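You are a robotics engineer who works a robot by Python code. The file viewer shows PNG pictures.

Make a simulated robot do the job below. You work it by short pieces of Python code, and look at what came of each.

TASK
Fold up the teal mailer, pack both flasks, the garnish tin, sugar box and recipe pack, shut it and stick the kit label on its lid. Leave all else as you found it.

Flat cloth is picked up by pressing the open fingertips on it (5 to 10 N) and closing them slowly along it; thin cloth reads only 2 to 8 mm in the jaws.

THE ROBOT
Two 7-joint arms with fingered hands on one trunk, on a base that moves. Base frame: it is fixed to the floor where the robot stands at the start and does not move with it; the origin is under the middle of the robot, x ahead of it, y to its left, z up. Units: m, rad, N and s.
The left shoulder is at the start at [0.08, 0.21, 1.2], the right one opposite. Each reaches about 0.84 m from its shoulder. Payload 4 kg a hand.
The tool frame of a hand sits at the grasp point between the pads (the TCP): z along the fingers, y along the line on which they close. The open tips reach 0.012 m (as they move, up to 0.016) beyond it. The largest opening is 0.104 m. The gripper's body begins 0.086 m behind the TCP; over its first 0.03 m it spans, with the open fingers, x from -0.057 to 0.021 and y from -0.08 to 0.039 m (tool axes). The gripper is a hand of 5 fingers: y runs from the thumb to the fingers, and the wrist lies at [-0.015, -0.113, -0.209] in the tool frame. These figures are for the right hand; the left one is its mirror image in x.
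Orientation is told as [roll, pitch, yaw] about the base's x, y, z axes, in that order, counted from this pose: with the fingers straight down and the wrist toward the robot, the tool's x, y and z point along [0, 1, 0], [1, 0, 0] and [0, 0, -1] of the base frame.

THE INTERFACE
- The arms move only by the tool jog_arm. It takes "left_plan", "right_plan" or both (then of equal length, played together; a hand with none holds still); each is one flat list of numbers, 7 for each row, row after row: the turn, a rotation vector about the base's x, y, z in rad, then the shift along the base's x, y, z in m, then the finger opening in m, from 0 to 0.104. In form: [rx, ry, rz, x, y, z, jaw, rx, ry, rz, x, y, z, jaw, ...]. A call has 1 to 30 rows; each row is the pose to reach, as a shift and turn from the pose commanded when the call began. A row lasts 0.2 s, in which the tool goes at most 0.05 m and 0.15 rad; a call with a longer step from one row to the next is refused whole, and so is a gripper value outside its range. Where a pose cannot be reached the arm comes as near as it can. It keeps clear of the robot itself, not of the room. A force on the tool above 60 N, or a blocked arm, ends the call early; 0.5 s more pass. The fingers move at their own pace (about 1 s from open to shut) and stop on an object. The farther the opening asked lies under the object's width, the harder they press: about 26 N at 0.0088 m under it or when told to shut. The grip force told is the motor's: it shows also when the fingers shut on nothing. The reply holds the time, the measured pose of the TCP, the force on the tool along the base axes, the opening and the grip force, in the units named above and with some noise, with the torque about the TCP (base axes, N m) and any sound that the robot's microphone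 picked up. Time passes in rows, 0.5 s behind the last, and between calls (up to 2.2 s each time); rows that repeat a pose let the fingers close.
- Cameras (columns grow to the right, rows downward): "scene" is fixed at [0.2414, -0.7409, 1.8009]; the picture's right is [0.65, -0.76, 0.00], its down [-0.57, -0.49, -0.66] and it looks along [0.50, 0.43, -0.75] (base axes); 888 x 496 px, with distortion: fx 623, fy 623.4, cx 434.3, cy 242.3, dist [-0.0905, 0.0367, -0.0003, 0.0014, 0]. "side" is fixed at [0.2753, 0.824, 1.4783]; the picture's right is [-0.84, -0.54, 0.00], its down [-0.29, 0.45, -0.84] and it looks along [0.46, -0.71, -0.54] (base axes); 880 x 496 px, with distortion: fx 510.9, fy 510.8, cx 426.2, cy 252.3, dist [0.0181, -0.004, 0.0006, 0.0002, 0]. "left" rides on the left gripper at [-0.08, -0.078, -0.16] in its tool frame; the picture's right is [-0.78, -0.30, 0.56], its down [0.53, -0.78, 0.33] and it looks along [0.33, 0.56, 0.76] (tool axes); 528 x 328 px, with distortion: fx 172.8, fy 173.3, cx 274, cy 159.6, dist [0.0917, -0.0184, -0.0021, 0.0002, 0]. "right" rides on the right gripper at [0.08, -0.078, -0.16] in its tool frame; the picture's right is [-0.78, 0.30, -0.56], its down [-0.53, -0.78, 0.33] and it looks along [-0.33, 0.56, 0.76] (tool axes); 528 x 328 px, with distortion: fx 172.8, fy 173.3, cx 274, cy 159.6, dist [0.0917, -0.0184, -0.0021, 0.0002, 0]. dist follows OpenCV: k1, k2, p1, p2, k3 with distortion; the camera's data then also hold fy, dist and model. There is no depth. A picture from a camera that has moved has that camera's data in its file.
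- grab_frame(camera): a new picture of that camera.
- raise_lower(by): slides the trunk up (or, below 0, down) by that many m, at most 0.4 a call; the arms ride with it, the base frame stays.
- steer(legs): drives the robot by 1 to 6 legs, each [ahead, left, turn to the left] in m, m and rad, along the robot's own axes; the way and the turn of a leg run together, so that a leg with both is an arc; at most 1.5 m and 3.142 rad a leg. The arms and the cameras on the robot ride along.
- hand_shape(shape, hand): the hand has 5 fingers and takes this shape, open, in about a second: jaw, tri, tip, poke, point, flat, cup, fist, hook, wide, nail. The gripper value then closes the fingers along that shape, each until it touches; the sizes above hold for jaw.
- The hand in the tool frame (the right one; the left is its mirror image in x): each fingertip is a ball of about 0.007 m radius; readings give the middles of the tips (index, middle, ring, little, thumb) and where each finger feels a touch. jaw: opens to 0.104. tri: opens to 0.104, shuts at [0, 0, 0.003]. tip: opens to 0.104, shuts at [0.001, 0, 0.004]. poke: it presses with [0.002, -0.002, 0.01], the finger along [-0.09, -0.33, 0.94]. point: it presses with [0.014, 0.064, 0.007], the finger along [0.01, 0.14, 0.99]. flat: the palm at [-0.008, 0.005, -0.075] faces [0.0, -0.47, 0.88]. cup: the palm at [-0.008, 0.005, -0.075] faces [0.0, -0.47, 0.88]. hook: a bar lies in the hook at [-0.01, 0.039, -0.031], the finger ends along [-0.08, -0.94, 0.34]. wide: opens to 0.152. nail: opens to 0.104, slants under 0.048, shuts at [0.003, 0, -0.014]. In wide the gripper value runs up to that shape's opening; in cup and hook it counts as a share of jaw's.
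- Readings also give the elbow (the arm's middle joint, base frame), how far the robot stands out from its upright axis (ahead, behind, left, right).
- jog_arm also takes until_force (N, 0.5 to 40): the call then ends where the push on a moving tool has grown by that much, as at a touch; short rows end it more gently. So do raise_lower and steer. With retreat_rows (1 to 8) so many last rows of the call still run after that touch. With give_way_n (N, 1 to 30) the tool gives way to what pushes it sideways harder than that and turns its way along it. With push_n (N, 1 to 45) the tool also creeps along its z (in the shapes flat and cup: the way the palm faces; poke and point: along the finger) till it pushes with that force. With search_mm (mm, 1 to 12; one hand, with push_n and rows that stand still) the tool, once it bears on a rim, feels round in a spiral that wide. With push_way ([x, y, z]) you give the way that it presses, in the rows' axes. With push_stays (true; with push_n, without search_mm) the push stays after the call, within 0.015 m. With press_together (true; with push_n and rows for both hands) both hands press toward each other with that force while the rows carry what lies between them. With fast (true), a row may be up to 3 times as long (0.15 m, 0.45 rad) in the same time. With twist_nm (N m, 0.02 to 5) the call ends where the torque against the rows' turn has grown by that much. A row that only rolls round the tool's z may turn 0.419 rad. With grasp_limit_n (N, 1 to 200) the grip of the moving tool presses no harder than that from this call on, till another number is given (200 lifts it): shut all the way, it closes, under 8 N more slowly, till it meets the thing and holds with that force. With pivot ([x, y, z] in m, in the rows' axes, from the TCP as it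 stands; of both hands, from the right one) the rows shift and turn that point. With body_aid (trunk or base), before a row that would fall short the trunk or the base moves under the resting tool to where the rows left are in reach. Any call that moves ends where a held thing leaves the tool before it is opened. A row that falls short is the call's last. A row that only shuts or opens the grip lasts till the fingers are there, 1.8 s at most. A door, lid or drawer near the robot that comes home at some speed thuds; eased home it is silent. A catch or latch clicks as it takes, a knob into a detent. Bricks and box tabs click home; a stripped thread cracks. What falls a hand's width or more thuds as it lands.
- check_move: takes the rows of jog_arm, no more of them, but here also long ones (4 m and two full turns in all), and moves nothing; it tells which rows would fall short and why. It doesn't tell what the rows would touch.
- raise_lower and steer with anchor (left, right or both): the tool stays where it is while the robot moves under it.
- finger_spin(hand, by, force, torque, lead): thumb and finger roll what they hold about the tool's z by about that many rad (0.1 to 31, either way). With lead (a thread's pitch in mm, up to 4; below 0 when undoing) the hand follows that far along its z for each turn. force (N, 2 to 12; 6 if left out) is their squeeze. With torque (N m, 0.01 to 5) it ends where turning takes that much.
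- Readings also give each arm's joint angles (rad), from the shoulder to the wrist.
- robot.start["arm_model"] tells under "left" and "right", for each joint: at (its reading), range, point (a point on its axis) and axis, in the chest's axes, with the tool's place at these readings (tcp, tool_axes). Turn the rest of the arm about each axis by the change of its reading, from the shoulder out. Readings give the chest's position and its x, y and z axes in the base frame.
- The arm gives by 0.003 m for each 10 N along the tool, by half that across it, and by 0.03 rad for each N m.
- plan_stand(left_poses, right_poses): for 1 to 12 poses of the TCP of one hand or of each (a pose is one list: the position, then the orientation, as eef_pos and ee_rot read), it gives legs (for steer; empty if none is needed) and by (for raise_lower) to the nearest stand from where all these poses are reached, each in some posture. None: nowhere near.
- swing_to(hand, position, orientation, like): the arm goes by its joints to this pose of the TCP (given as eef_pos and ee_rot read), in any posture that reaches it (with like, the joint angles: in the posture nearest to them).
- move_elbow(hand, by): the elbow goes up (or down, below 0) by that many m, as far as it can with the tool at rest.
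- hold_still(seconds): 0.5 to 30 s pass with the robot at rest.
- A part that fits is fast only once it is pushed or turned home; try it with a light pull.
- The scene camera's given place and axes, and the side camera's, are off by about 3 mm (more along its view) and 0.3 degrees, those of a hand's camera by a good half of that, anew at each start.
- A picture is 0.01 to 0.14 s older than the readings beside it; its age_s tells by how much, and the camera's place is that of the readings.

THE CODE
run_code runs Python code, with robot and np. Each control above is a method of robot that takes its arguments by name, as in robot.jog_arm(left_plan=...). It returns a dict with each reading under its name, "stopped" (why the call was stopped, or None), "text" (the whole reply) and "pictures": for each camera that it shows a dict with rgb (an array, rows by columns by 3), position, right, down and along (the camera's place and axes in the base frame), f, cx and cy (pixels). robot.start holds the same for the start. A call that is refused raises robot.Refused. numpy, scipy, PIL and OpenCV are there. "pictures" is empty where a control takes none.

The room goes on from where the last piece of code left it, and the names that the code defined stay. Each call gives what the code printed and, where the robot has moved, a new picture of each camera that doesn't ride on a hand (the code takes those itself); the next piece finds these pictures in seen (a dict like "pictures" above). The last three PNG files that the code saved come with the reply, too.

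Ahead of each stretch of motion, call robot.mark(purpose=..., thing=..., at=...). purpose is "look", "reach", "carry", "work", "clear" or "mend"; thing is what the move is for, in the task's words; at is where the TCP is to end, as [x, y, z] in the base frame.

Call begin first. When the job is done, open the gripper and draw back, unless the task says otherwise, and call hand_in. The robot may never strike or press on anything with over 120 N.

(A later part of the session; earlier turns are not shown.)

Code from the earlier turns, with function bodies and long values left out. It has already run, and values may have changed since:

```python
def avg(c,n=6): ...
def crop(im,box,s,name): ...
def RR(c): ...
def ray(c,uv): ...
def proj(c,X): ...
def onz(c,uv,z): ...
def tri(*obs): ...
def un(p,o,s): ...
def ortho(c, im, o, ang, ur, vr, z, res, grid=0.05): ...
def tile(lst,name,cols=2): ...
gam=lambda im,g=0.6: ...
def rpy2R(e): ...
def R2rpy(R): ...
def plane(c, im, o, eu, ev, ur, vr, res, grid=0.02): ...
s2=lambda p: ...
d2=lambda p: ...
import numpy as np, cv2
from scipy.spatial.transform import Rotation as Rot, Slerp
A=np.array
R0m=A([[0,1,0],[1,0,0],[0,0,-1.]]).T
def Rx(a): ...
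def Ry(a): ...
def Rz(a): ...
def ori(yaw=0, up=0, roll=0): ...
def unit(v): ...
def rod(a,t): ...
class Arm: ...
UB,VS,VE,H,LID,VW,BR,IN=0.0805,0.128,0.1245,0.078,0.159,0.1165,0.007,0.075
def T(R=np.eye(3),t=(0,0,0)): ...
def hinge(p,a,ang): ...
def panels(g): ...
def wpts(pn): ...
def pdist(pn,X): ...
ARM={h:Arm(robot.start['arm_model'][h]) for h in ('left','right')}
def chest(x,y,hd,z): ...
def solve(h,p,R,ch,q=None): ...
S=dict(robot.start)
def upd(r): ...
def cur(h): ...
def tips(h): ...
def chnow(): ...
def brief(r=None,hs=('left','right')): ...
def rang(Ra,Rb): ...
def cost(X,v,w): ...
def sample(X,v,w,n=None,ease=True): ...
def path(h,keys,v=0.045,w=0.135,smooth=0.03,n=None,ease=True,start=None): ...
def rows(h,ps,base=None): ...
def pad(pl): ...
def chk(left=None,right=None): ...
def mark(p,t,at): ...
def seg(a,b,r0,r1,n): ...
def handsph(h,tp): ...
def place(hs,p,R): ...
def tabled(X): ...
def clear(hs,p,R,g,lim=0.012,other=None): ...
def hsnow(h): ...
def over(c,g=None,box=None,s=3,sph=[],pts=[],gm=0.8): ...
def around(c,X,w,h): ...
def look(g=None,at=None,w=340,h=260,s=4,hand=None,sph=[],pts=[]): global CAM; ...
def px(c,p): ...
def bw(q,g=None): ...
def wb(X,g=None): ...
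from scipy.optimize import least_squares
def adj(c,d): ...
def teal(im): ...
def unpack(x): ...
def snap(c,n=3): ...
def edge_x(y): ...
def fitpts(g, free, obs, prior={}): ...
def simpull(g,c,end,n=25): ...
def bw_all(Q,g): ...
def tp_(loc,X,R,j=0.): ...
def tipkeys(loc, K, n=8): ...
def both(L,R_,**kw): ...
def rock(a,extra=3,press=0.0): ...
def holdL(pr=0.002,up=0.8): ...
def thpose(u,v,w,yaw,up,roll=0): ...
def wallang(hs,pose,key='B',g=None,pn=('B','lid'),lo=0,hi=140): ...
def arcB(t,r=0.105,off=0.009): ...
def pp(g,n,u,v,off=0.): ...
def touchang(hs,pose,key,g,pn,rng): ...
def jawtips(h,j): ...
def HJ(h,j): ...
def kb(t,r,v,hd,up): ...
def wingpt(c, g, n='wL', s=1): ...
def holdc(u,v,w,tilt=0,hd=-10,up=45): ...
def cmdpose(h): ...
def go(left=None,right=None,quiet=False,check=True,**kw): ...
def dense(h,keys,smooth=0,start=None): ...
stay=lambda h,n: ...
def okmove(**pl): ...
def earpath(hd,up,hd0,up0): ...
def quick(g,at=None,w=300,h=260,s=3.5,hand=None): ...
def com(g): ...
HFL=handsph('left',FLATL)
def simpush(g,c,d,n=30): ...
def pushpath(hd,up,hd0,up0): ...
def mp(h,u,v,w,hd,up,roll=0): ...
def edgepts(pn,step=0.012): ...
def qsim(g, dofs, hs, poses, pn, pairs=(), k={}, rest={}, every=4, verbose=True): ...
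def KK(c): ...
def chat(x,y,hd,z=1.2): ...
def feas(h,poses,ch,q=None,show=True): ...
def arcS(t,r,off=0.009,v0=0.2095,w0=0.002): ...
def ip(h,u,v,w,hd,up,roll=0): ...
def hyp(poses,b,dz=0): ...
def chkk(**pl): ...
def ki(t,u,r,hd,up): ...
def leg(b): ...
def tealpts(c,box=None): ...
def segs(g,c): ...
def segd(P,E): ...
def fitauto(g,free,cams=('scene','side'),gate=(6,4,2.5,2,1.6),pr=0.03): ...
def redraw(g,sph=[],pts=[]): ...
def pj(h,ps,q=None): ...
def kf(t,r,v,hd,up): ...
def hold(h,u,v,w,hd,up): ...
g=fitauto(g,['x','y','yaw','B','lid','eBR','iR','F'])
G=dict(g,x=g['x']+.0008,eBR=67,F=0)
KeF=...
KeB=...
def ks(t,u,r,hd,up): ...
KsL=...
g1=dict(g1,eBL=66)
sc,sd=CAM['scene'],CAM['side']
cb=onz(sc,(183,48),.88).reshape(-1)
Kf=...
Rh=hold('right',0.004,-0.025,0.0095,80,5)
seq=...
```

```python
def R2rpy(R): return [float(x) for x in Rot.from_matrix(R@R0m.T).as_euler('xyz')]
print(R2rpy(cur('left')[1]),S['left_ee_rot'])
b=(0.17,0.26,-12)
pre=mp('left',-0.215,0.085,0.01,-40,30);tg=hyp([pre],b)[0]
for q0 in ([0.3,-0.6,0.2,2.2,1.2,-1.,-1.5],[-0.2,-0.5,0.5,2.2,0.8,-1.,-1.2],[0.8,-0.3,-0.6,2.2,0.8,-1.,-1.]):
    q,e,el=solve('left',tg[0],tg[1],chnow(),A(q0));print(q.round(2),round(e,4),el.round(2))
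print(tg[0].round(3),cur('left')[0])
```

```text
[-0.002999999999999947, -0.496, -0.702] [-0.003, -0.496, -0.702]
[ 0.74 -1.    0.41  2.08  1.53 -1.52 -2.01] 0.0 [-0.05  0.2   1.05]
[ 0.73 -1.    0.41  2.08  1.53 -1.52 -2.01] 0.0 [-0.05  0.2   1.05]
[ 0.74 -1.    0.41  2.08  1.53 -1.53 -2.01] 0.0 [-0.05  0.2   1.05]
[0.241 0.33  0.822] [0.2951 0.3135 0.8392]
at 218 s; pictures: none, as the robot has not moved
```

```python
def ikel(h,p,R,ch,eld,q=None):
    # eld: wished elbow direction (chest axes) from the shoulder-wrist line; normal wrist branch
    a=ARM[h];c,Rc=ch;pt=Rc.T@(p-c);Rt=Rc.T@R;best=None
    seeds=[q] if q is not None else [A([0.3,0.2,-0.3,1.8,j5,-1.,-j5]) for j5 in (-1.5,0,1.5)]
    for s_ in seeds:
        def res(x):
            t,Rr,ps,ax=a.fk(x);sh,el,wr=ps[1],ps[3],ps[5];n=unit(wr-sh);d=el-sh;d=d-n*(d@n);w=A(eld,float)-n*(A(eld,float)@n)
            return np.r_[t-pt,0.3*Rot.from_matrix(Rr@Rt.T).as_rotvec(),0.01*(unit(d)-unit(w))]
        lo,hi=a.lim[:,0]+.03,a.lim[:,1]-.03;hi=hi.copy();hi[5]=0.
        so=least_squares(res,np.clip(s_,lo+.01,hi-.01),bounds=(lo,hi))
        if best is None or so.cost<best.cost-1e-9: best=so
    return best.x,np.linalg.norm(best.fun[:6]),Rc@a.fk(best.x)[2][3]+c
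for eld in ([-1,0.3,0],[-1,0.7,0],[-1,1.5,0]):
    q,e,el=ikel('left',tg[0],tg[1],chnow(),eld);print(eld,q.round(2),round(e,4),el.round(2))
for k in seq:
    q,e,el=ikel('left',k[0],k[1],chat(*b),[-.6,.6,-.5]);print(q.round(1),round(e,3),el.round(2))
```

```text
[-1, 0.3, 0] [ 0.39 -1.12  0.39  2.08  1.73 -1.2  -2.02] 0.0011 [-0.11  0.27  1.09]
[-1, 0.7, 0] [ 0.39 -1.12  0.39  2.08  1.73 -1.19 -2.02] 0.0014 [-0.11  0.27  1.09]
[-1, 1.5, 0] [ 0.38 -1.12  0.39  2.08  1.73 -1.19 -2.02] 0.0016 [-0.11  0.27  1.09]
[-0.1 -1.1  0.3  2.   2.1 -0.7 -2.1] 0.001 [0.02 0.54 1.09]
[-0.7 -1.1  0.2  2.   2.8 -0.2 -2.7] 0.0 [0.11 0.66 1.07]
[-0.6 -1.1  0.3  2.2  1.9 -0.2 -1.7] 0.0 [0.09 0.65 1.09]
[-1.  -0.9  0.8  2.3  0.8 -0.6 -0.3] 0.0 [0.19 0.66 1.02]
[-0.7 -1.1  0.5  2.3  1.5 -0.3 -1.2] 0.0 [0.1  0.66 1.09]
[-0.6 -1.1  0.9  2.   2.  -1.  -1.6] 0.0 [0.08 0.64 1.08]
[-1.1 -0.9  1.3  1.8  1.9 -1.1 -1.4] 0.0 [0.21 0.68 1.02]
[-1.4 -0.8  1.4  1.7  1.8 -1.1 -1.3] 0.0 [0.29 0.68 1.  ]
[-1.5 -1.   1.7  1.4  1.9 -1.4 -1.5] 0.0 [0.3  0.7  1.03]
[ 1.   1.1 -1.2  0.8  1.8 -1.5 -1.5] 0.0 [0.46 0.66 1.06]
[ 1.   1.1 -1.2  0.9  1.8 -1.4 -1.4] 0.0 [0.46 0.65 1.05]
[ 1.2  1.  -1.3  1.1  1.8 -1.4 -1.4] 0.0 [0.42 0.67 1.04]
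[ 1.3  0.9 -1.4  1.5  1.8 -1.3 -1.3] 0.0 [0.38 0.67 1.01]
[-1.4 -1.   1.6  1.5  1.9 -1.3 -1.4] 0.0 [0.28 0.7  1.03]
[-0.2 -1.1  0.8  2.1  2.  -0.9 -1.6] 0.0 [0.03 0.54 1.08]
[-0.2 -1.1  0.5  2.   2.3 -0.4 -2. ] 0.001 [0.03 0.56 1.09]
[-0.5 -1.   0.4  2.   2.8 -0.  -2.4] 0.0 [0.09 0.62 1.05]
[-0.7 -1.1  0.7  2.1  1.8 -0.1 -1.2] 0.0 [0.11 0.66 1.08]
[-1.2 -0.9  1.3  1.9  1.8 -0.9 -1.1] 0.0 [0.23 0.68 1.02]
at 218 s; pictures: none, as the robot has not moved
```

```python
KeB=[mp('left',0.138,0.225,0.03,-66,2),mp('left',0.138,0.166,0.026,-66,2),mp('left',0.09,0.158,0.028,-70,6),mp('left',0.05,0.143,0.036,-75,11),mp('left',0.03,0.118,0.044,-80,15),mp('left',0.022,0.078,0.047,-80,16)]
g1=dict(G,F=72,eFL=66)
for k in path('left',KeB[:2],v=0.01,start=mp('left',0.0,0.235,0.045,-70,15)):
    c=clear(HFL,k[0],k[1],g1,0.01)
    if c:print(c)
g2=qsim(g1,['B','eBL','eFL'],HFL,path('left',KeB[1:],v=0.003,ease=False,smooth=0.01,start=KeB[0]),['B','eBL','wL','eFL'],every=6,k={'eBL':.02,'eFL':.02})
KsL=[ip('left',-0.13,0.215,-0.016,-20,27),ip('left',-0.072,0.195,-0.016,-15,27),ks(12,-0.072,.066,-16,27),ks(35,-0.06,.066,-25,27),ks(60,-0.045,.066,-38,27),ks(85,-0.035,.066,-50,26),ks(102,-0.035,.066,-55,24)]
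seq=Kf[:2]+Kf[3::3]+[kf(65,.06,.07,-42,26),KeF[0],KeF[2],KeF[4],mp('left',0.0,0.235,0.045,-70,15)]+KeB[:3]+KeB[-1:]+[mp('left',0.0,0.23,0.05,-65,18),mp('left',-0.14,0.23,0.04,-30,25)]+KsL[:2]+KsL[3::3]
for b in ((0.10,0.26,-12),(0.12,0.26,-12),(0.14,0.26,-12),(0.12,0.3,-16),(0.12,0.22,-16),(0.1,0.3,-22)): print(b,chkk(left=hyp(seq,b),right=hyp([Rh],b))[:150])
```

```text
eBL-idxT:7
eBL-idxT:5
eBL-idxD:2
eBL-idxD:-3
eBL-idxD:-8
eBL-idxD:-9
eBL-idxD:-9
0 {'B': 67, 'eBL': -1, 'eFL': 66} 
6 {'B': 67, 'eBL': -1, 'eFL': 66} 
12 {'B': 68, 'eBL': 3, 'eFL': 66} eBL-idxD:0.0
18 {'B': 69, 'eBL': 11, 'eFL': 66} eBL-idxP:0.1
24 {'B': 70, 'eBL': 24, 'eFL': 66} eBL-idxP:0.1
30 {'B': 73, 'eBL': 42, 'eFL': 66} eBL-idxT:0.5
36 {'B': 70, 'eBL': 65, 'eFL': 66} eBL-idxT:0.5
42 {'B': 68, 'eBL': 78, 'eFL': 66} eBL-idxT:0.4
48 {'B': 67, 'eBL': 94, 'eFL': 66} eBL-midT:0.6
54 {'B': 65, 'eBL': 108, 'eFL': 70} eBL-midT:0.6 eFL-thT:0.0
60 {'B': 65, 'eBL': 119, 'eFL': 84} eBL-midT:0.6 eFL-thT:0.1
66 {'B': 62, 'eBL': 128, 'eFL': 100} eBL-ringT:0.7 eFL-thT:0.2
(0.1, 0.26, -12) every row is in reach
(0.12, 0.26, -12) every row is in reach
(0.14, 0.26, -12) every row is in reach
(0.12, 0.3, -16) every row is in reach
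(0.12, 0.22, -16) left hand would fall short: row 10, 11, 12 (row 10: joint 1, 2 at its end (1 is at the shoulder); short by 0.048 m and 0.087 rad; another posture of t
(0.1, 0.3, -22) left hand would fall short: row 10, 11 (row 10: joint 1, 2 at its end (1 is at the shoulder); short by 0.025 m and 0.052 rad; another posture of the a
at 218 s; pictures: scene, side
```

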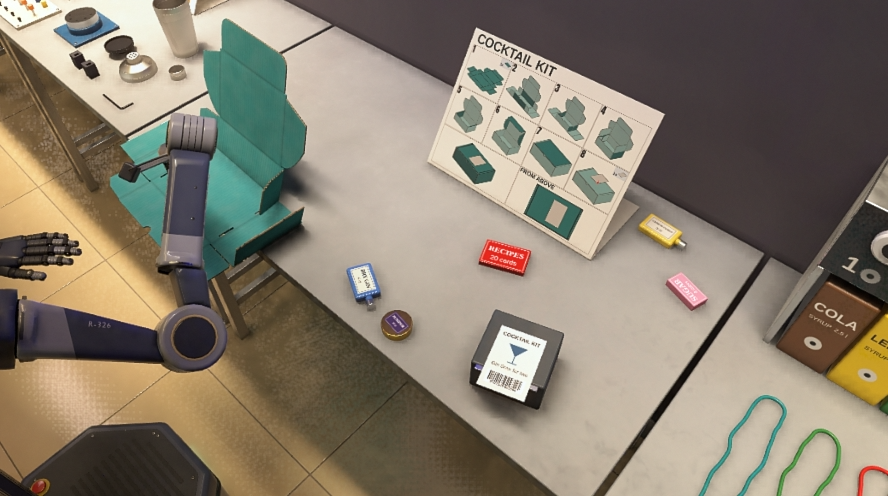

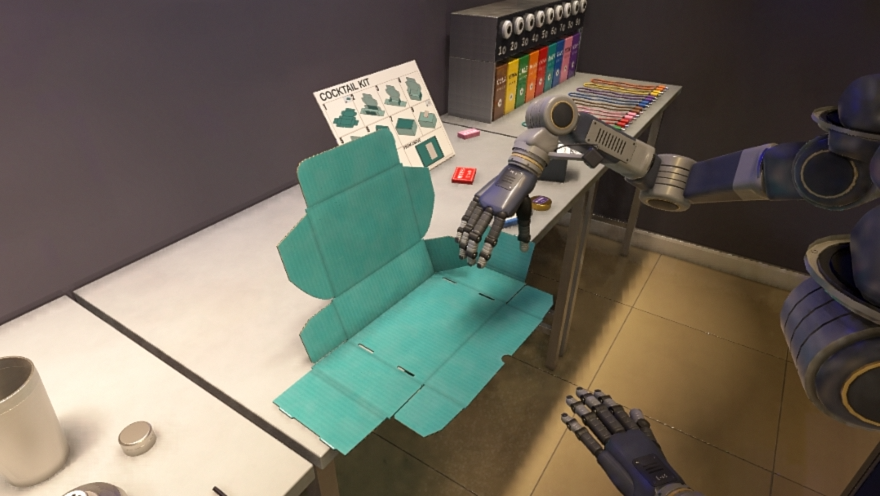

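```python
b=(0.12,0.27,-12)
r=upd(robot.steer(legs=[leg(b)]));print(r['stopped'],S['robot x, y, heading'])
Rk=[hold('right',0.004,-0.03,0.06,80,5),hold('right',0.004,-0.025,0.0115,80,5)]
l,r_=both(Kf[:2],Rk,v=0.03,smooth=0.02)
for a,b_ in zip(l,r_):
    c=clear(HFL,a[0],a[1],G,0.008)+'|'+clear(HJ('right',b_[2]),b_[0],b_[1],G,0.012,other=place(HFL,a[0],a[1]))
    if len(c)>1: print(c)
go(left=l,right=r_,quiet=True)
mark('work','teal mailer',Kf[-1][0])
go(right=stay('right',8),push_n=25,push_way=[0,0,-1],push_stays=True,check=False)
print(wb(tips('left')).round(3),wb(tips('right')).round(3),S['left_joint angles'],S['left_elbow'])
look(G)
```

```text
None [0.1223, 0.2703, -0.217]
F-litD:-2 eFL-litD:-0|
F-litP:-8 eFL-litP:-5|bot-thT:3 table-thT:6
t 223.3 stopped: None
  left [0.4468, 0.3417, 0.7916] [0.003, -0.526, -0.79] F [0.1, 0.7, 0.4] T [-0.01, -0.03, -0.02] op 0.0959 g 0.0
  right [0.6497, 0.1988, 0.8952] [-0.001, -0.092, 1.311] F [-1.9, -6.0, 20.9] T [-0.09, 0.09, 0.06] op 0.0 g 25.7
  > left_mean force: [-0.11, -0.06, -0.13]
  > right_mean force: [-2.52, -6.81, 20.67]
  > right_still pressing with: 25
  > right_touch: [-, -, -, -, [0.0008, -0.0021, 0.0053]]
  > right joints allow a turn about the tool's z of: [3.491, -1.047]
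[[-0.167  0.043 -0.02 ]
 [-0.144  0.054 -0.02 ]
 [-0.136  0.076 -0.02 ]
 [-0.141  0.109 -0.019]
 [-0.221  0.05  -0.02 ]] [[-0.004 -0.022  0.009]
 [ 0.009 -0.027  0.012]
 [ 0.028 -0.028  0.013]
 [ 0.043 -0.03   0.026]
 [ 0.001 -0.029  0.013]] [0.201, -0.74, 0.166, 1.974, -1.703, 0.871, 1.464] [0.0281, 0.4556, 0.9939]
at 223 s; pictures: scene, side, a.png, b.png, c.png
```

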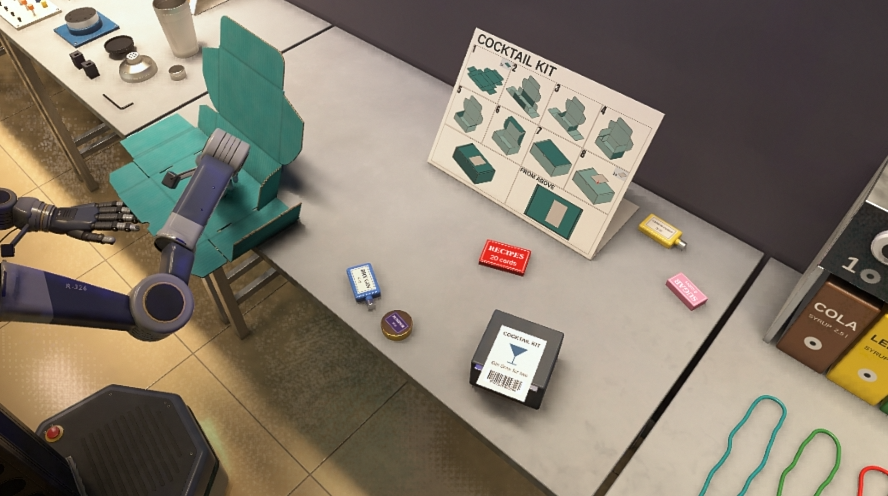

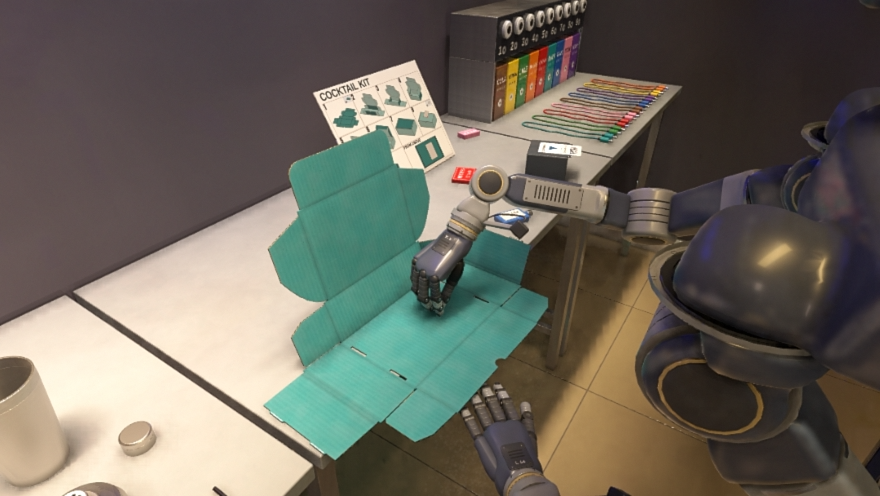

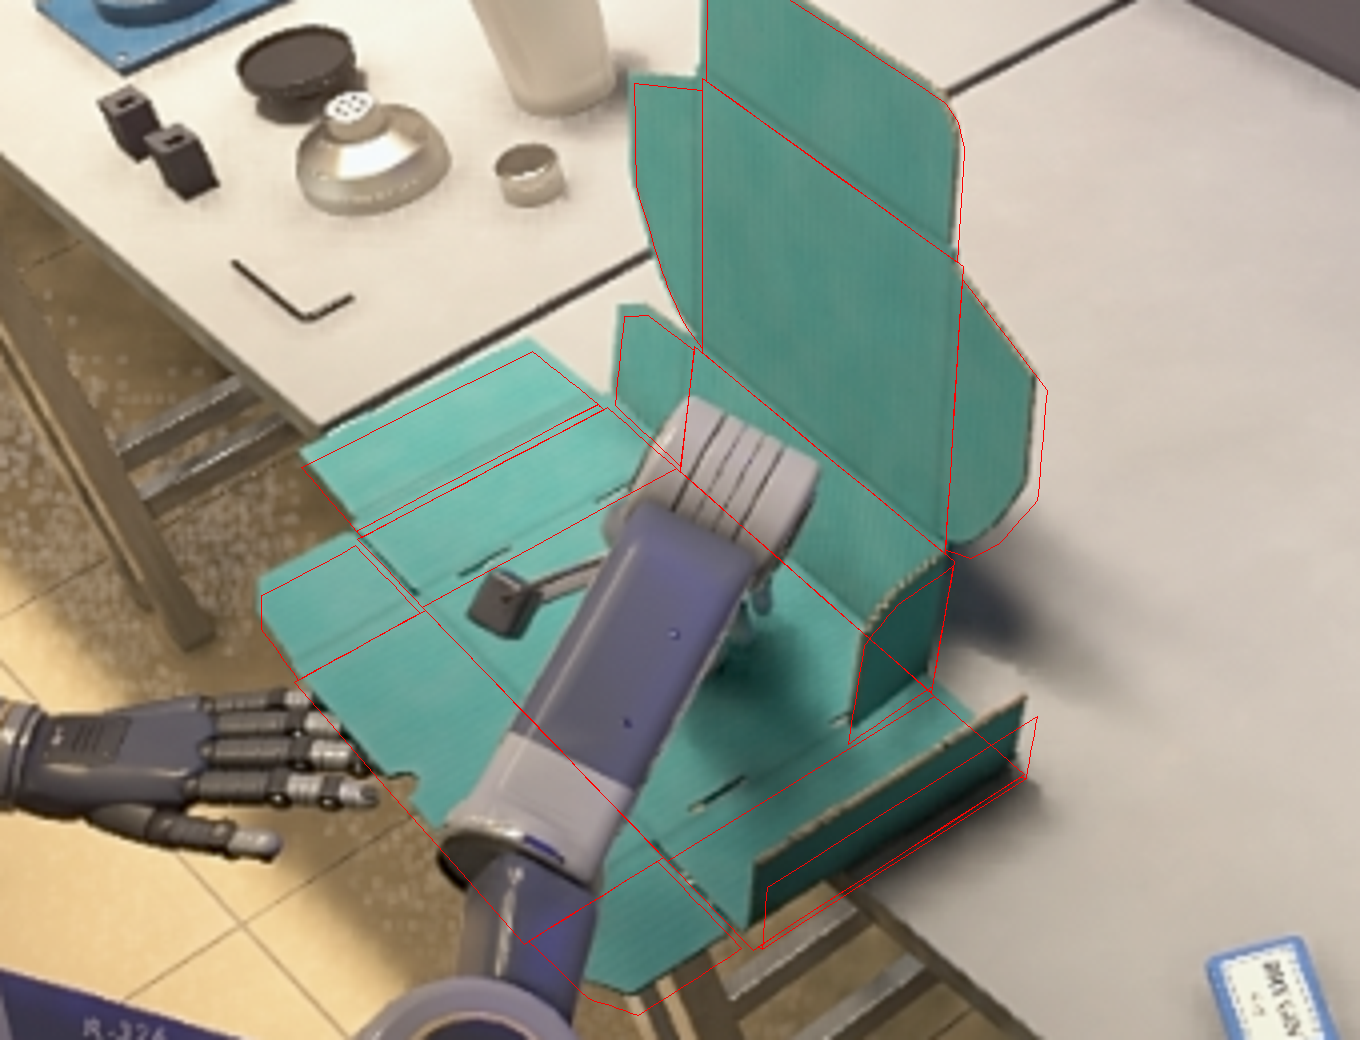

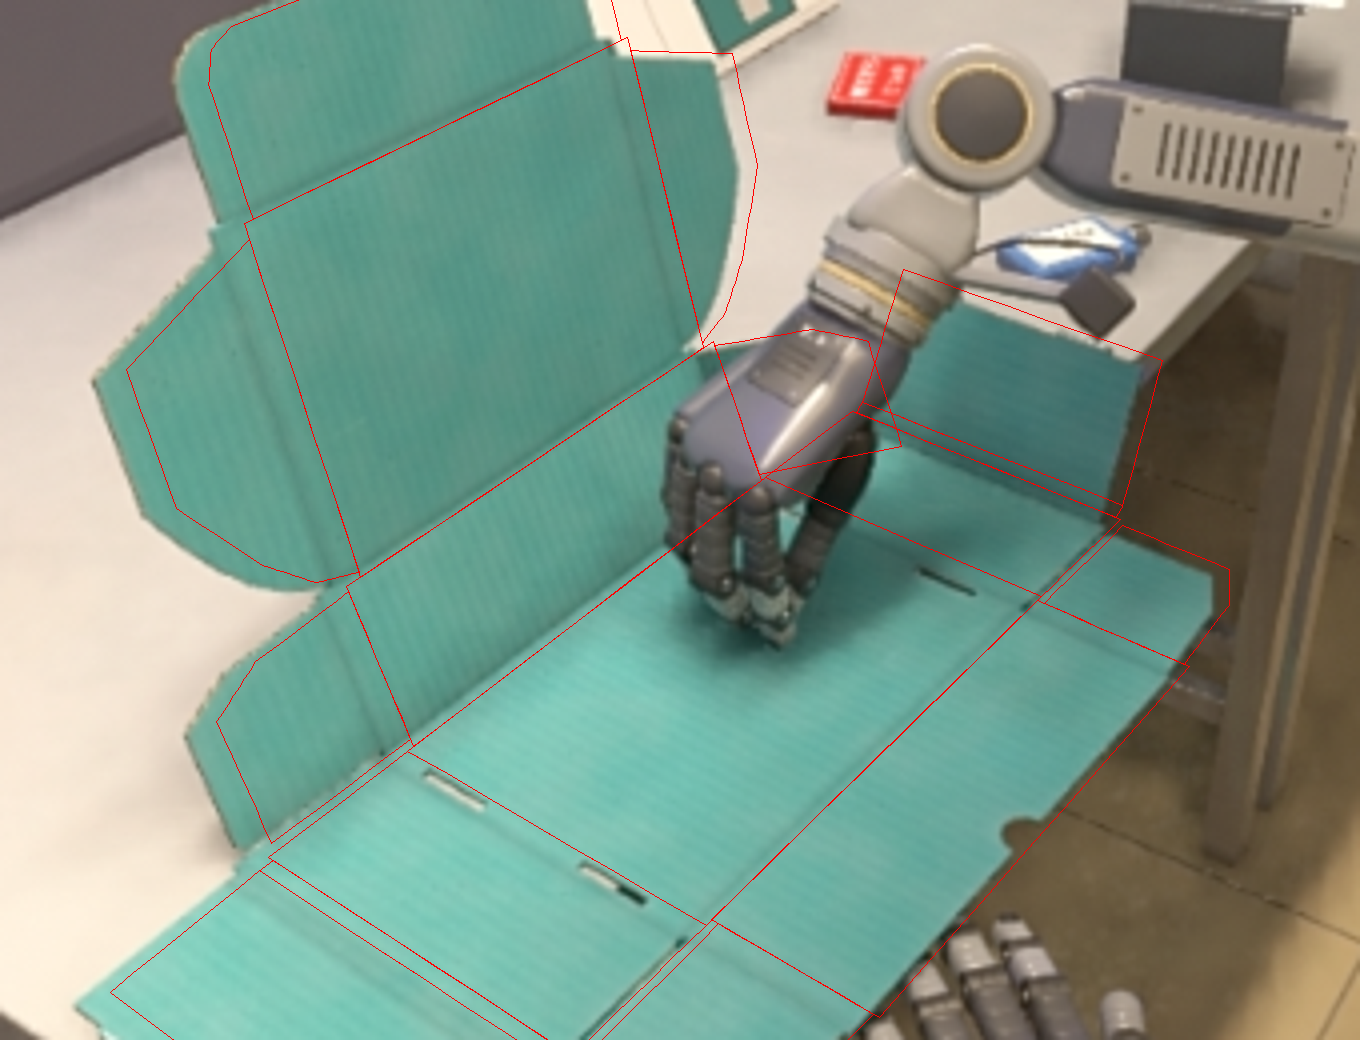

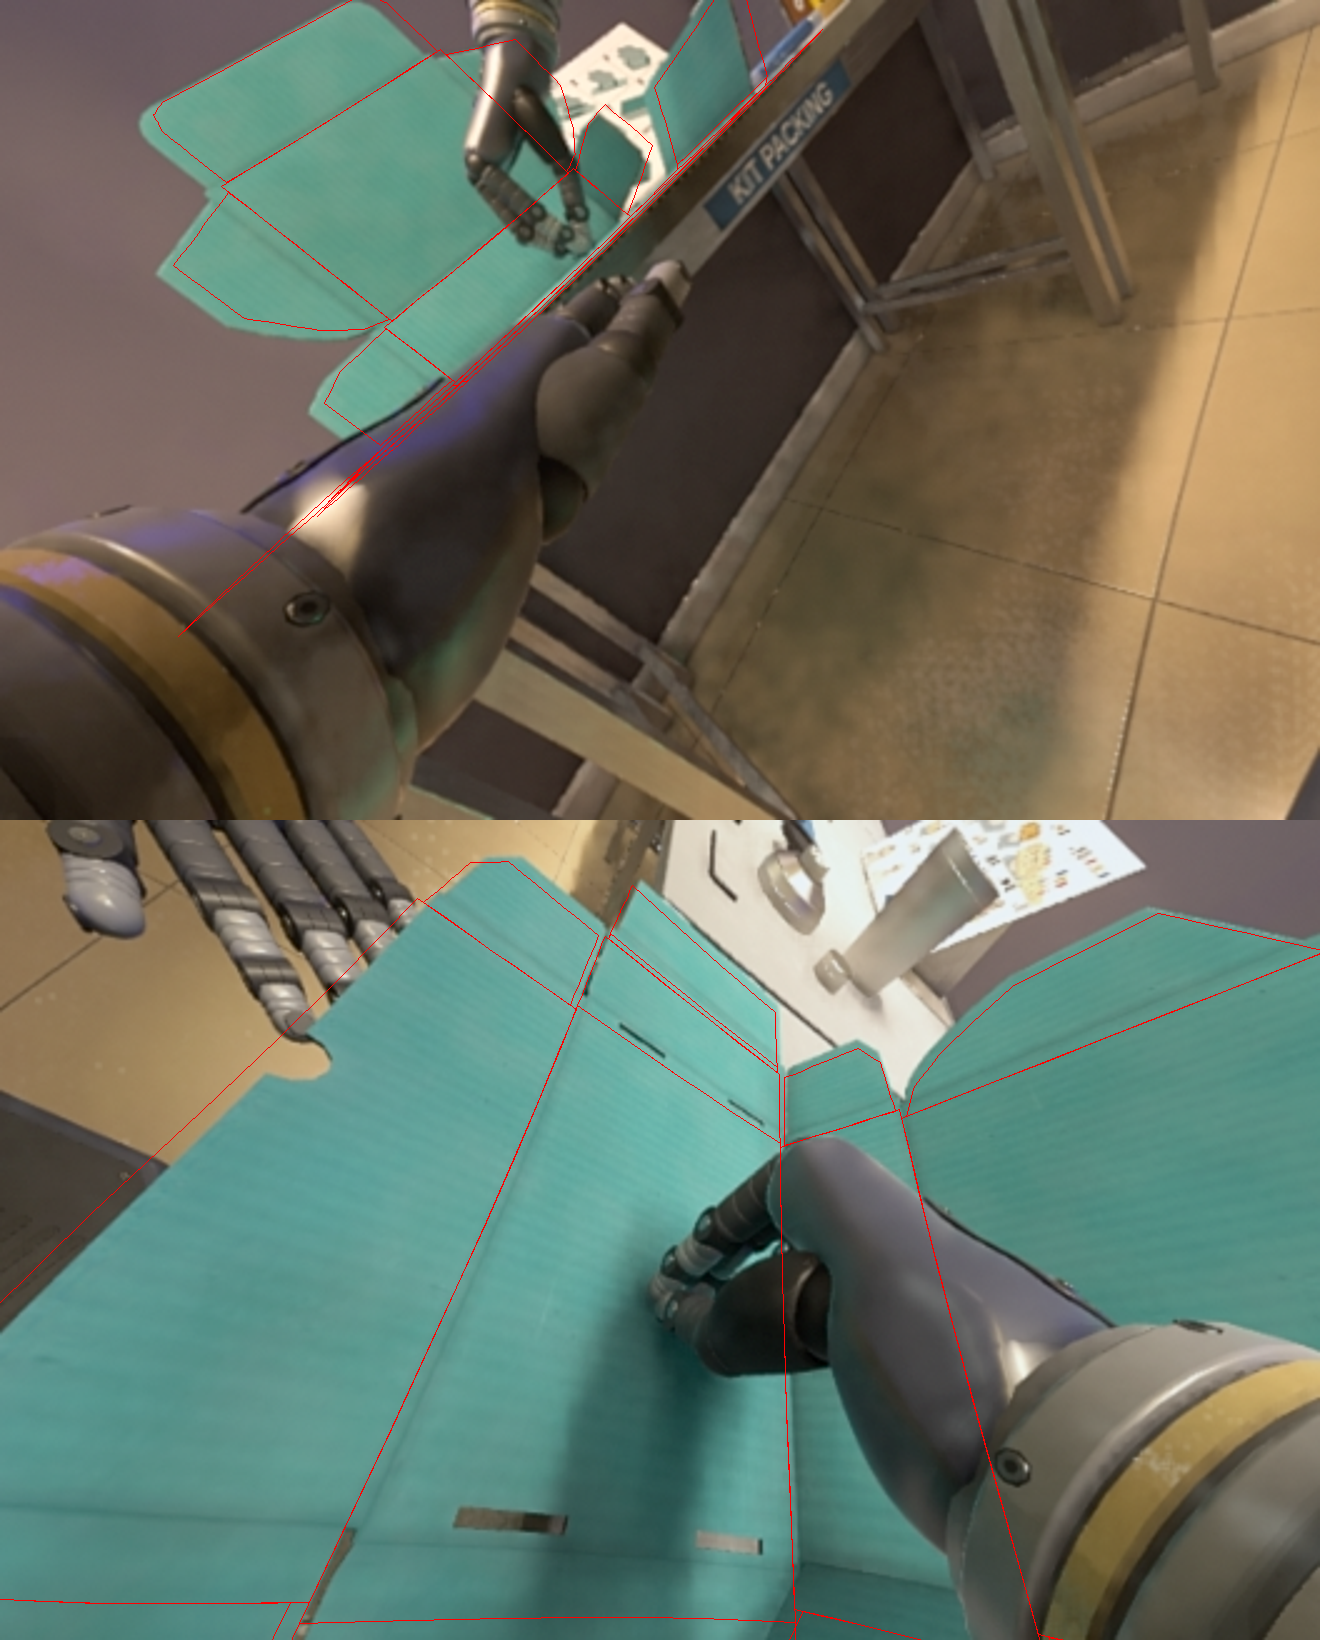

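```python
g=fitauto(dict(G,x=G['x']+.007,y=G['y']+.013),['x','y','yaw'],gate=(8,6,4,3))
g=fitauto(g,['x','y','yaw','B','lid','iR','F','eFL']);G=dict(g,x=g['x']+.0008,F=0,eFL=0);Y=G['yaw']
print(wb(tips('left')).round(3),wb(tips('right')).round(3))
Kf=[mp('left',-0.142,0.055,-0.018,-38,30),kf(15,.062,.055,-38,30),kf(45,.062,.055,-40,29),kf(75,.062,.055,-40,27),kf(100,.062,.055,-40,24),kf(130,.062,.055,-40,20)]
HRn=hsnow('right');RX=place(HRn,*cur('right'))
for F_ in (120,128,135): print(F_,clear(HRn,*cur('right'),dict(G,F=F_),0.02))
for k in Kf: print(clear(HFL,k[0],k[1],None,0.02,other=RX))
print(okmove(left=path('left',Kf,v=0.014,smooth=0.01)))
```

```text
{'x': 0.6556, 'y': 0.2384, 'yaw': -5.0} inliers {'scene': (504, 697), 'side': (604, 747)}
{'x': 0.6557, 'y': 0.2383, 'yaw': -5.0, 'B': 66.8, 'lid': 7.5, 'iR': 66.0, 'F': -0.5, 'eFL': 0.4} inliers {'scene': (430, 697), 'side': (578, 747)}
[[-0.172  0.029 -0.02 ]
 [-0.149  0.04  -0.02 ]
 [-0.141  0.062 -0.02 ]
 [-0.146  0.095 -0.019]
 [-0.225  0.037 -0.02 ]] [[-0.008 -0.035  0.009]
 [ 0.005 -0.04   0.012]
 [ 0.024 -0.041  0.013]
 [ 0.039 -0.042  0.026]
 [-0.003 -0.042  0.013]]
120 bot-idxT:1 F-thP:19 table-idxT:4
128 bot-idxT:1 F-thP:11 table-idxT:4
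135 bot-idxT:1 F-thP:5 table-idxT:4






(True, 'every row is in reach')
at 223 s; pictures: scene, side
```

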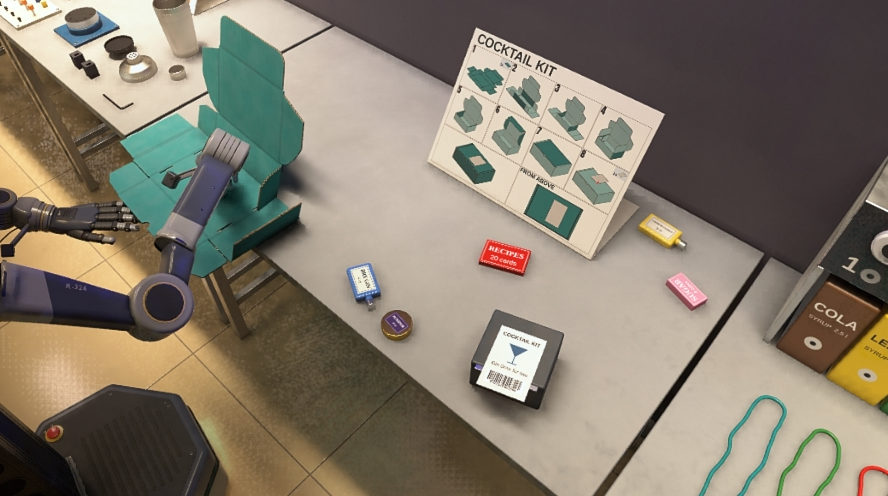

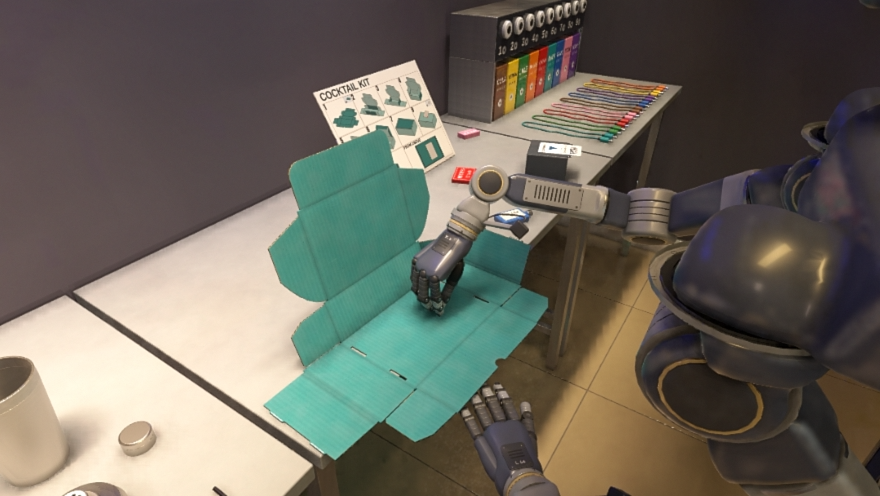

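```python
go(left=path('left',Kf,v=0.013,smooth=0.01)+[Kf[-1]]*3)
print(wb(tips('left')).round(3),S['left_joint angles'],S['left_elbow'])
look(dict(G,F=131))
```

```text
t 227.0 stopped: None
  left [0.541, 0.3558, 0.8823] [0.004, -0.359, -0.788] F [-3.0, -0.2, 0.3] T [-0.04, -0.18, -0.15] op 0.0959 g 0.1
  right [0.6509, 0.2042, 0.8942] [-0.002, -0.109, 1.31] F [1.6, 1.8, 24.4] T [0.09, 0.06, -0.04] op 0.0 g 25.6
  > left_mean force: [-2.82, -0.51, 0.39]
  > left_touch: [-, [0.0138, 0.1091, -0.0155], [0.0378, 0.1031, -0.0288], -, -]
  > right_mean force: [0.92, 1.9, 24.12]
  > right_still pressing with: 25
  > left joints allow a turn about the tool's z of: [1.047, -0.524]
[[-0.071  0.045  0.058]
 [-0.048  0.055  0.057]
 [-0.039  0.08   0.067]
 [-0.045  0.111  0.063]
 [-0.124  0.052  0.065]] [0.072, -0.244, 0.283, 2.168, -2.311, 1.258, 2.267] [0.1519, 0.4666, 0.9126]
at 227 s; pictures: scene, side, a.png, b.png, c.png
```

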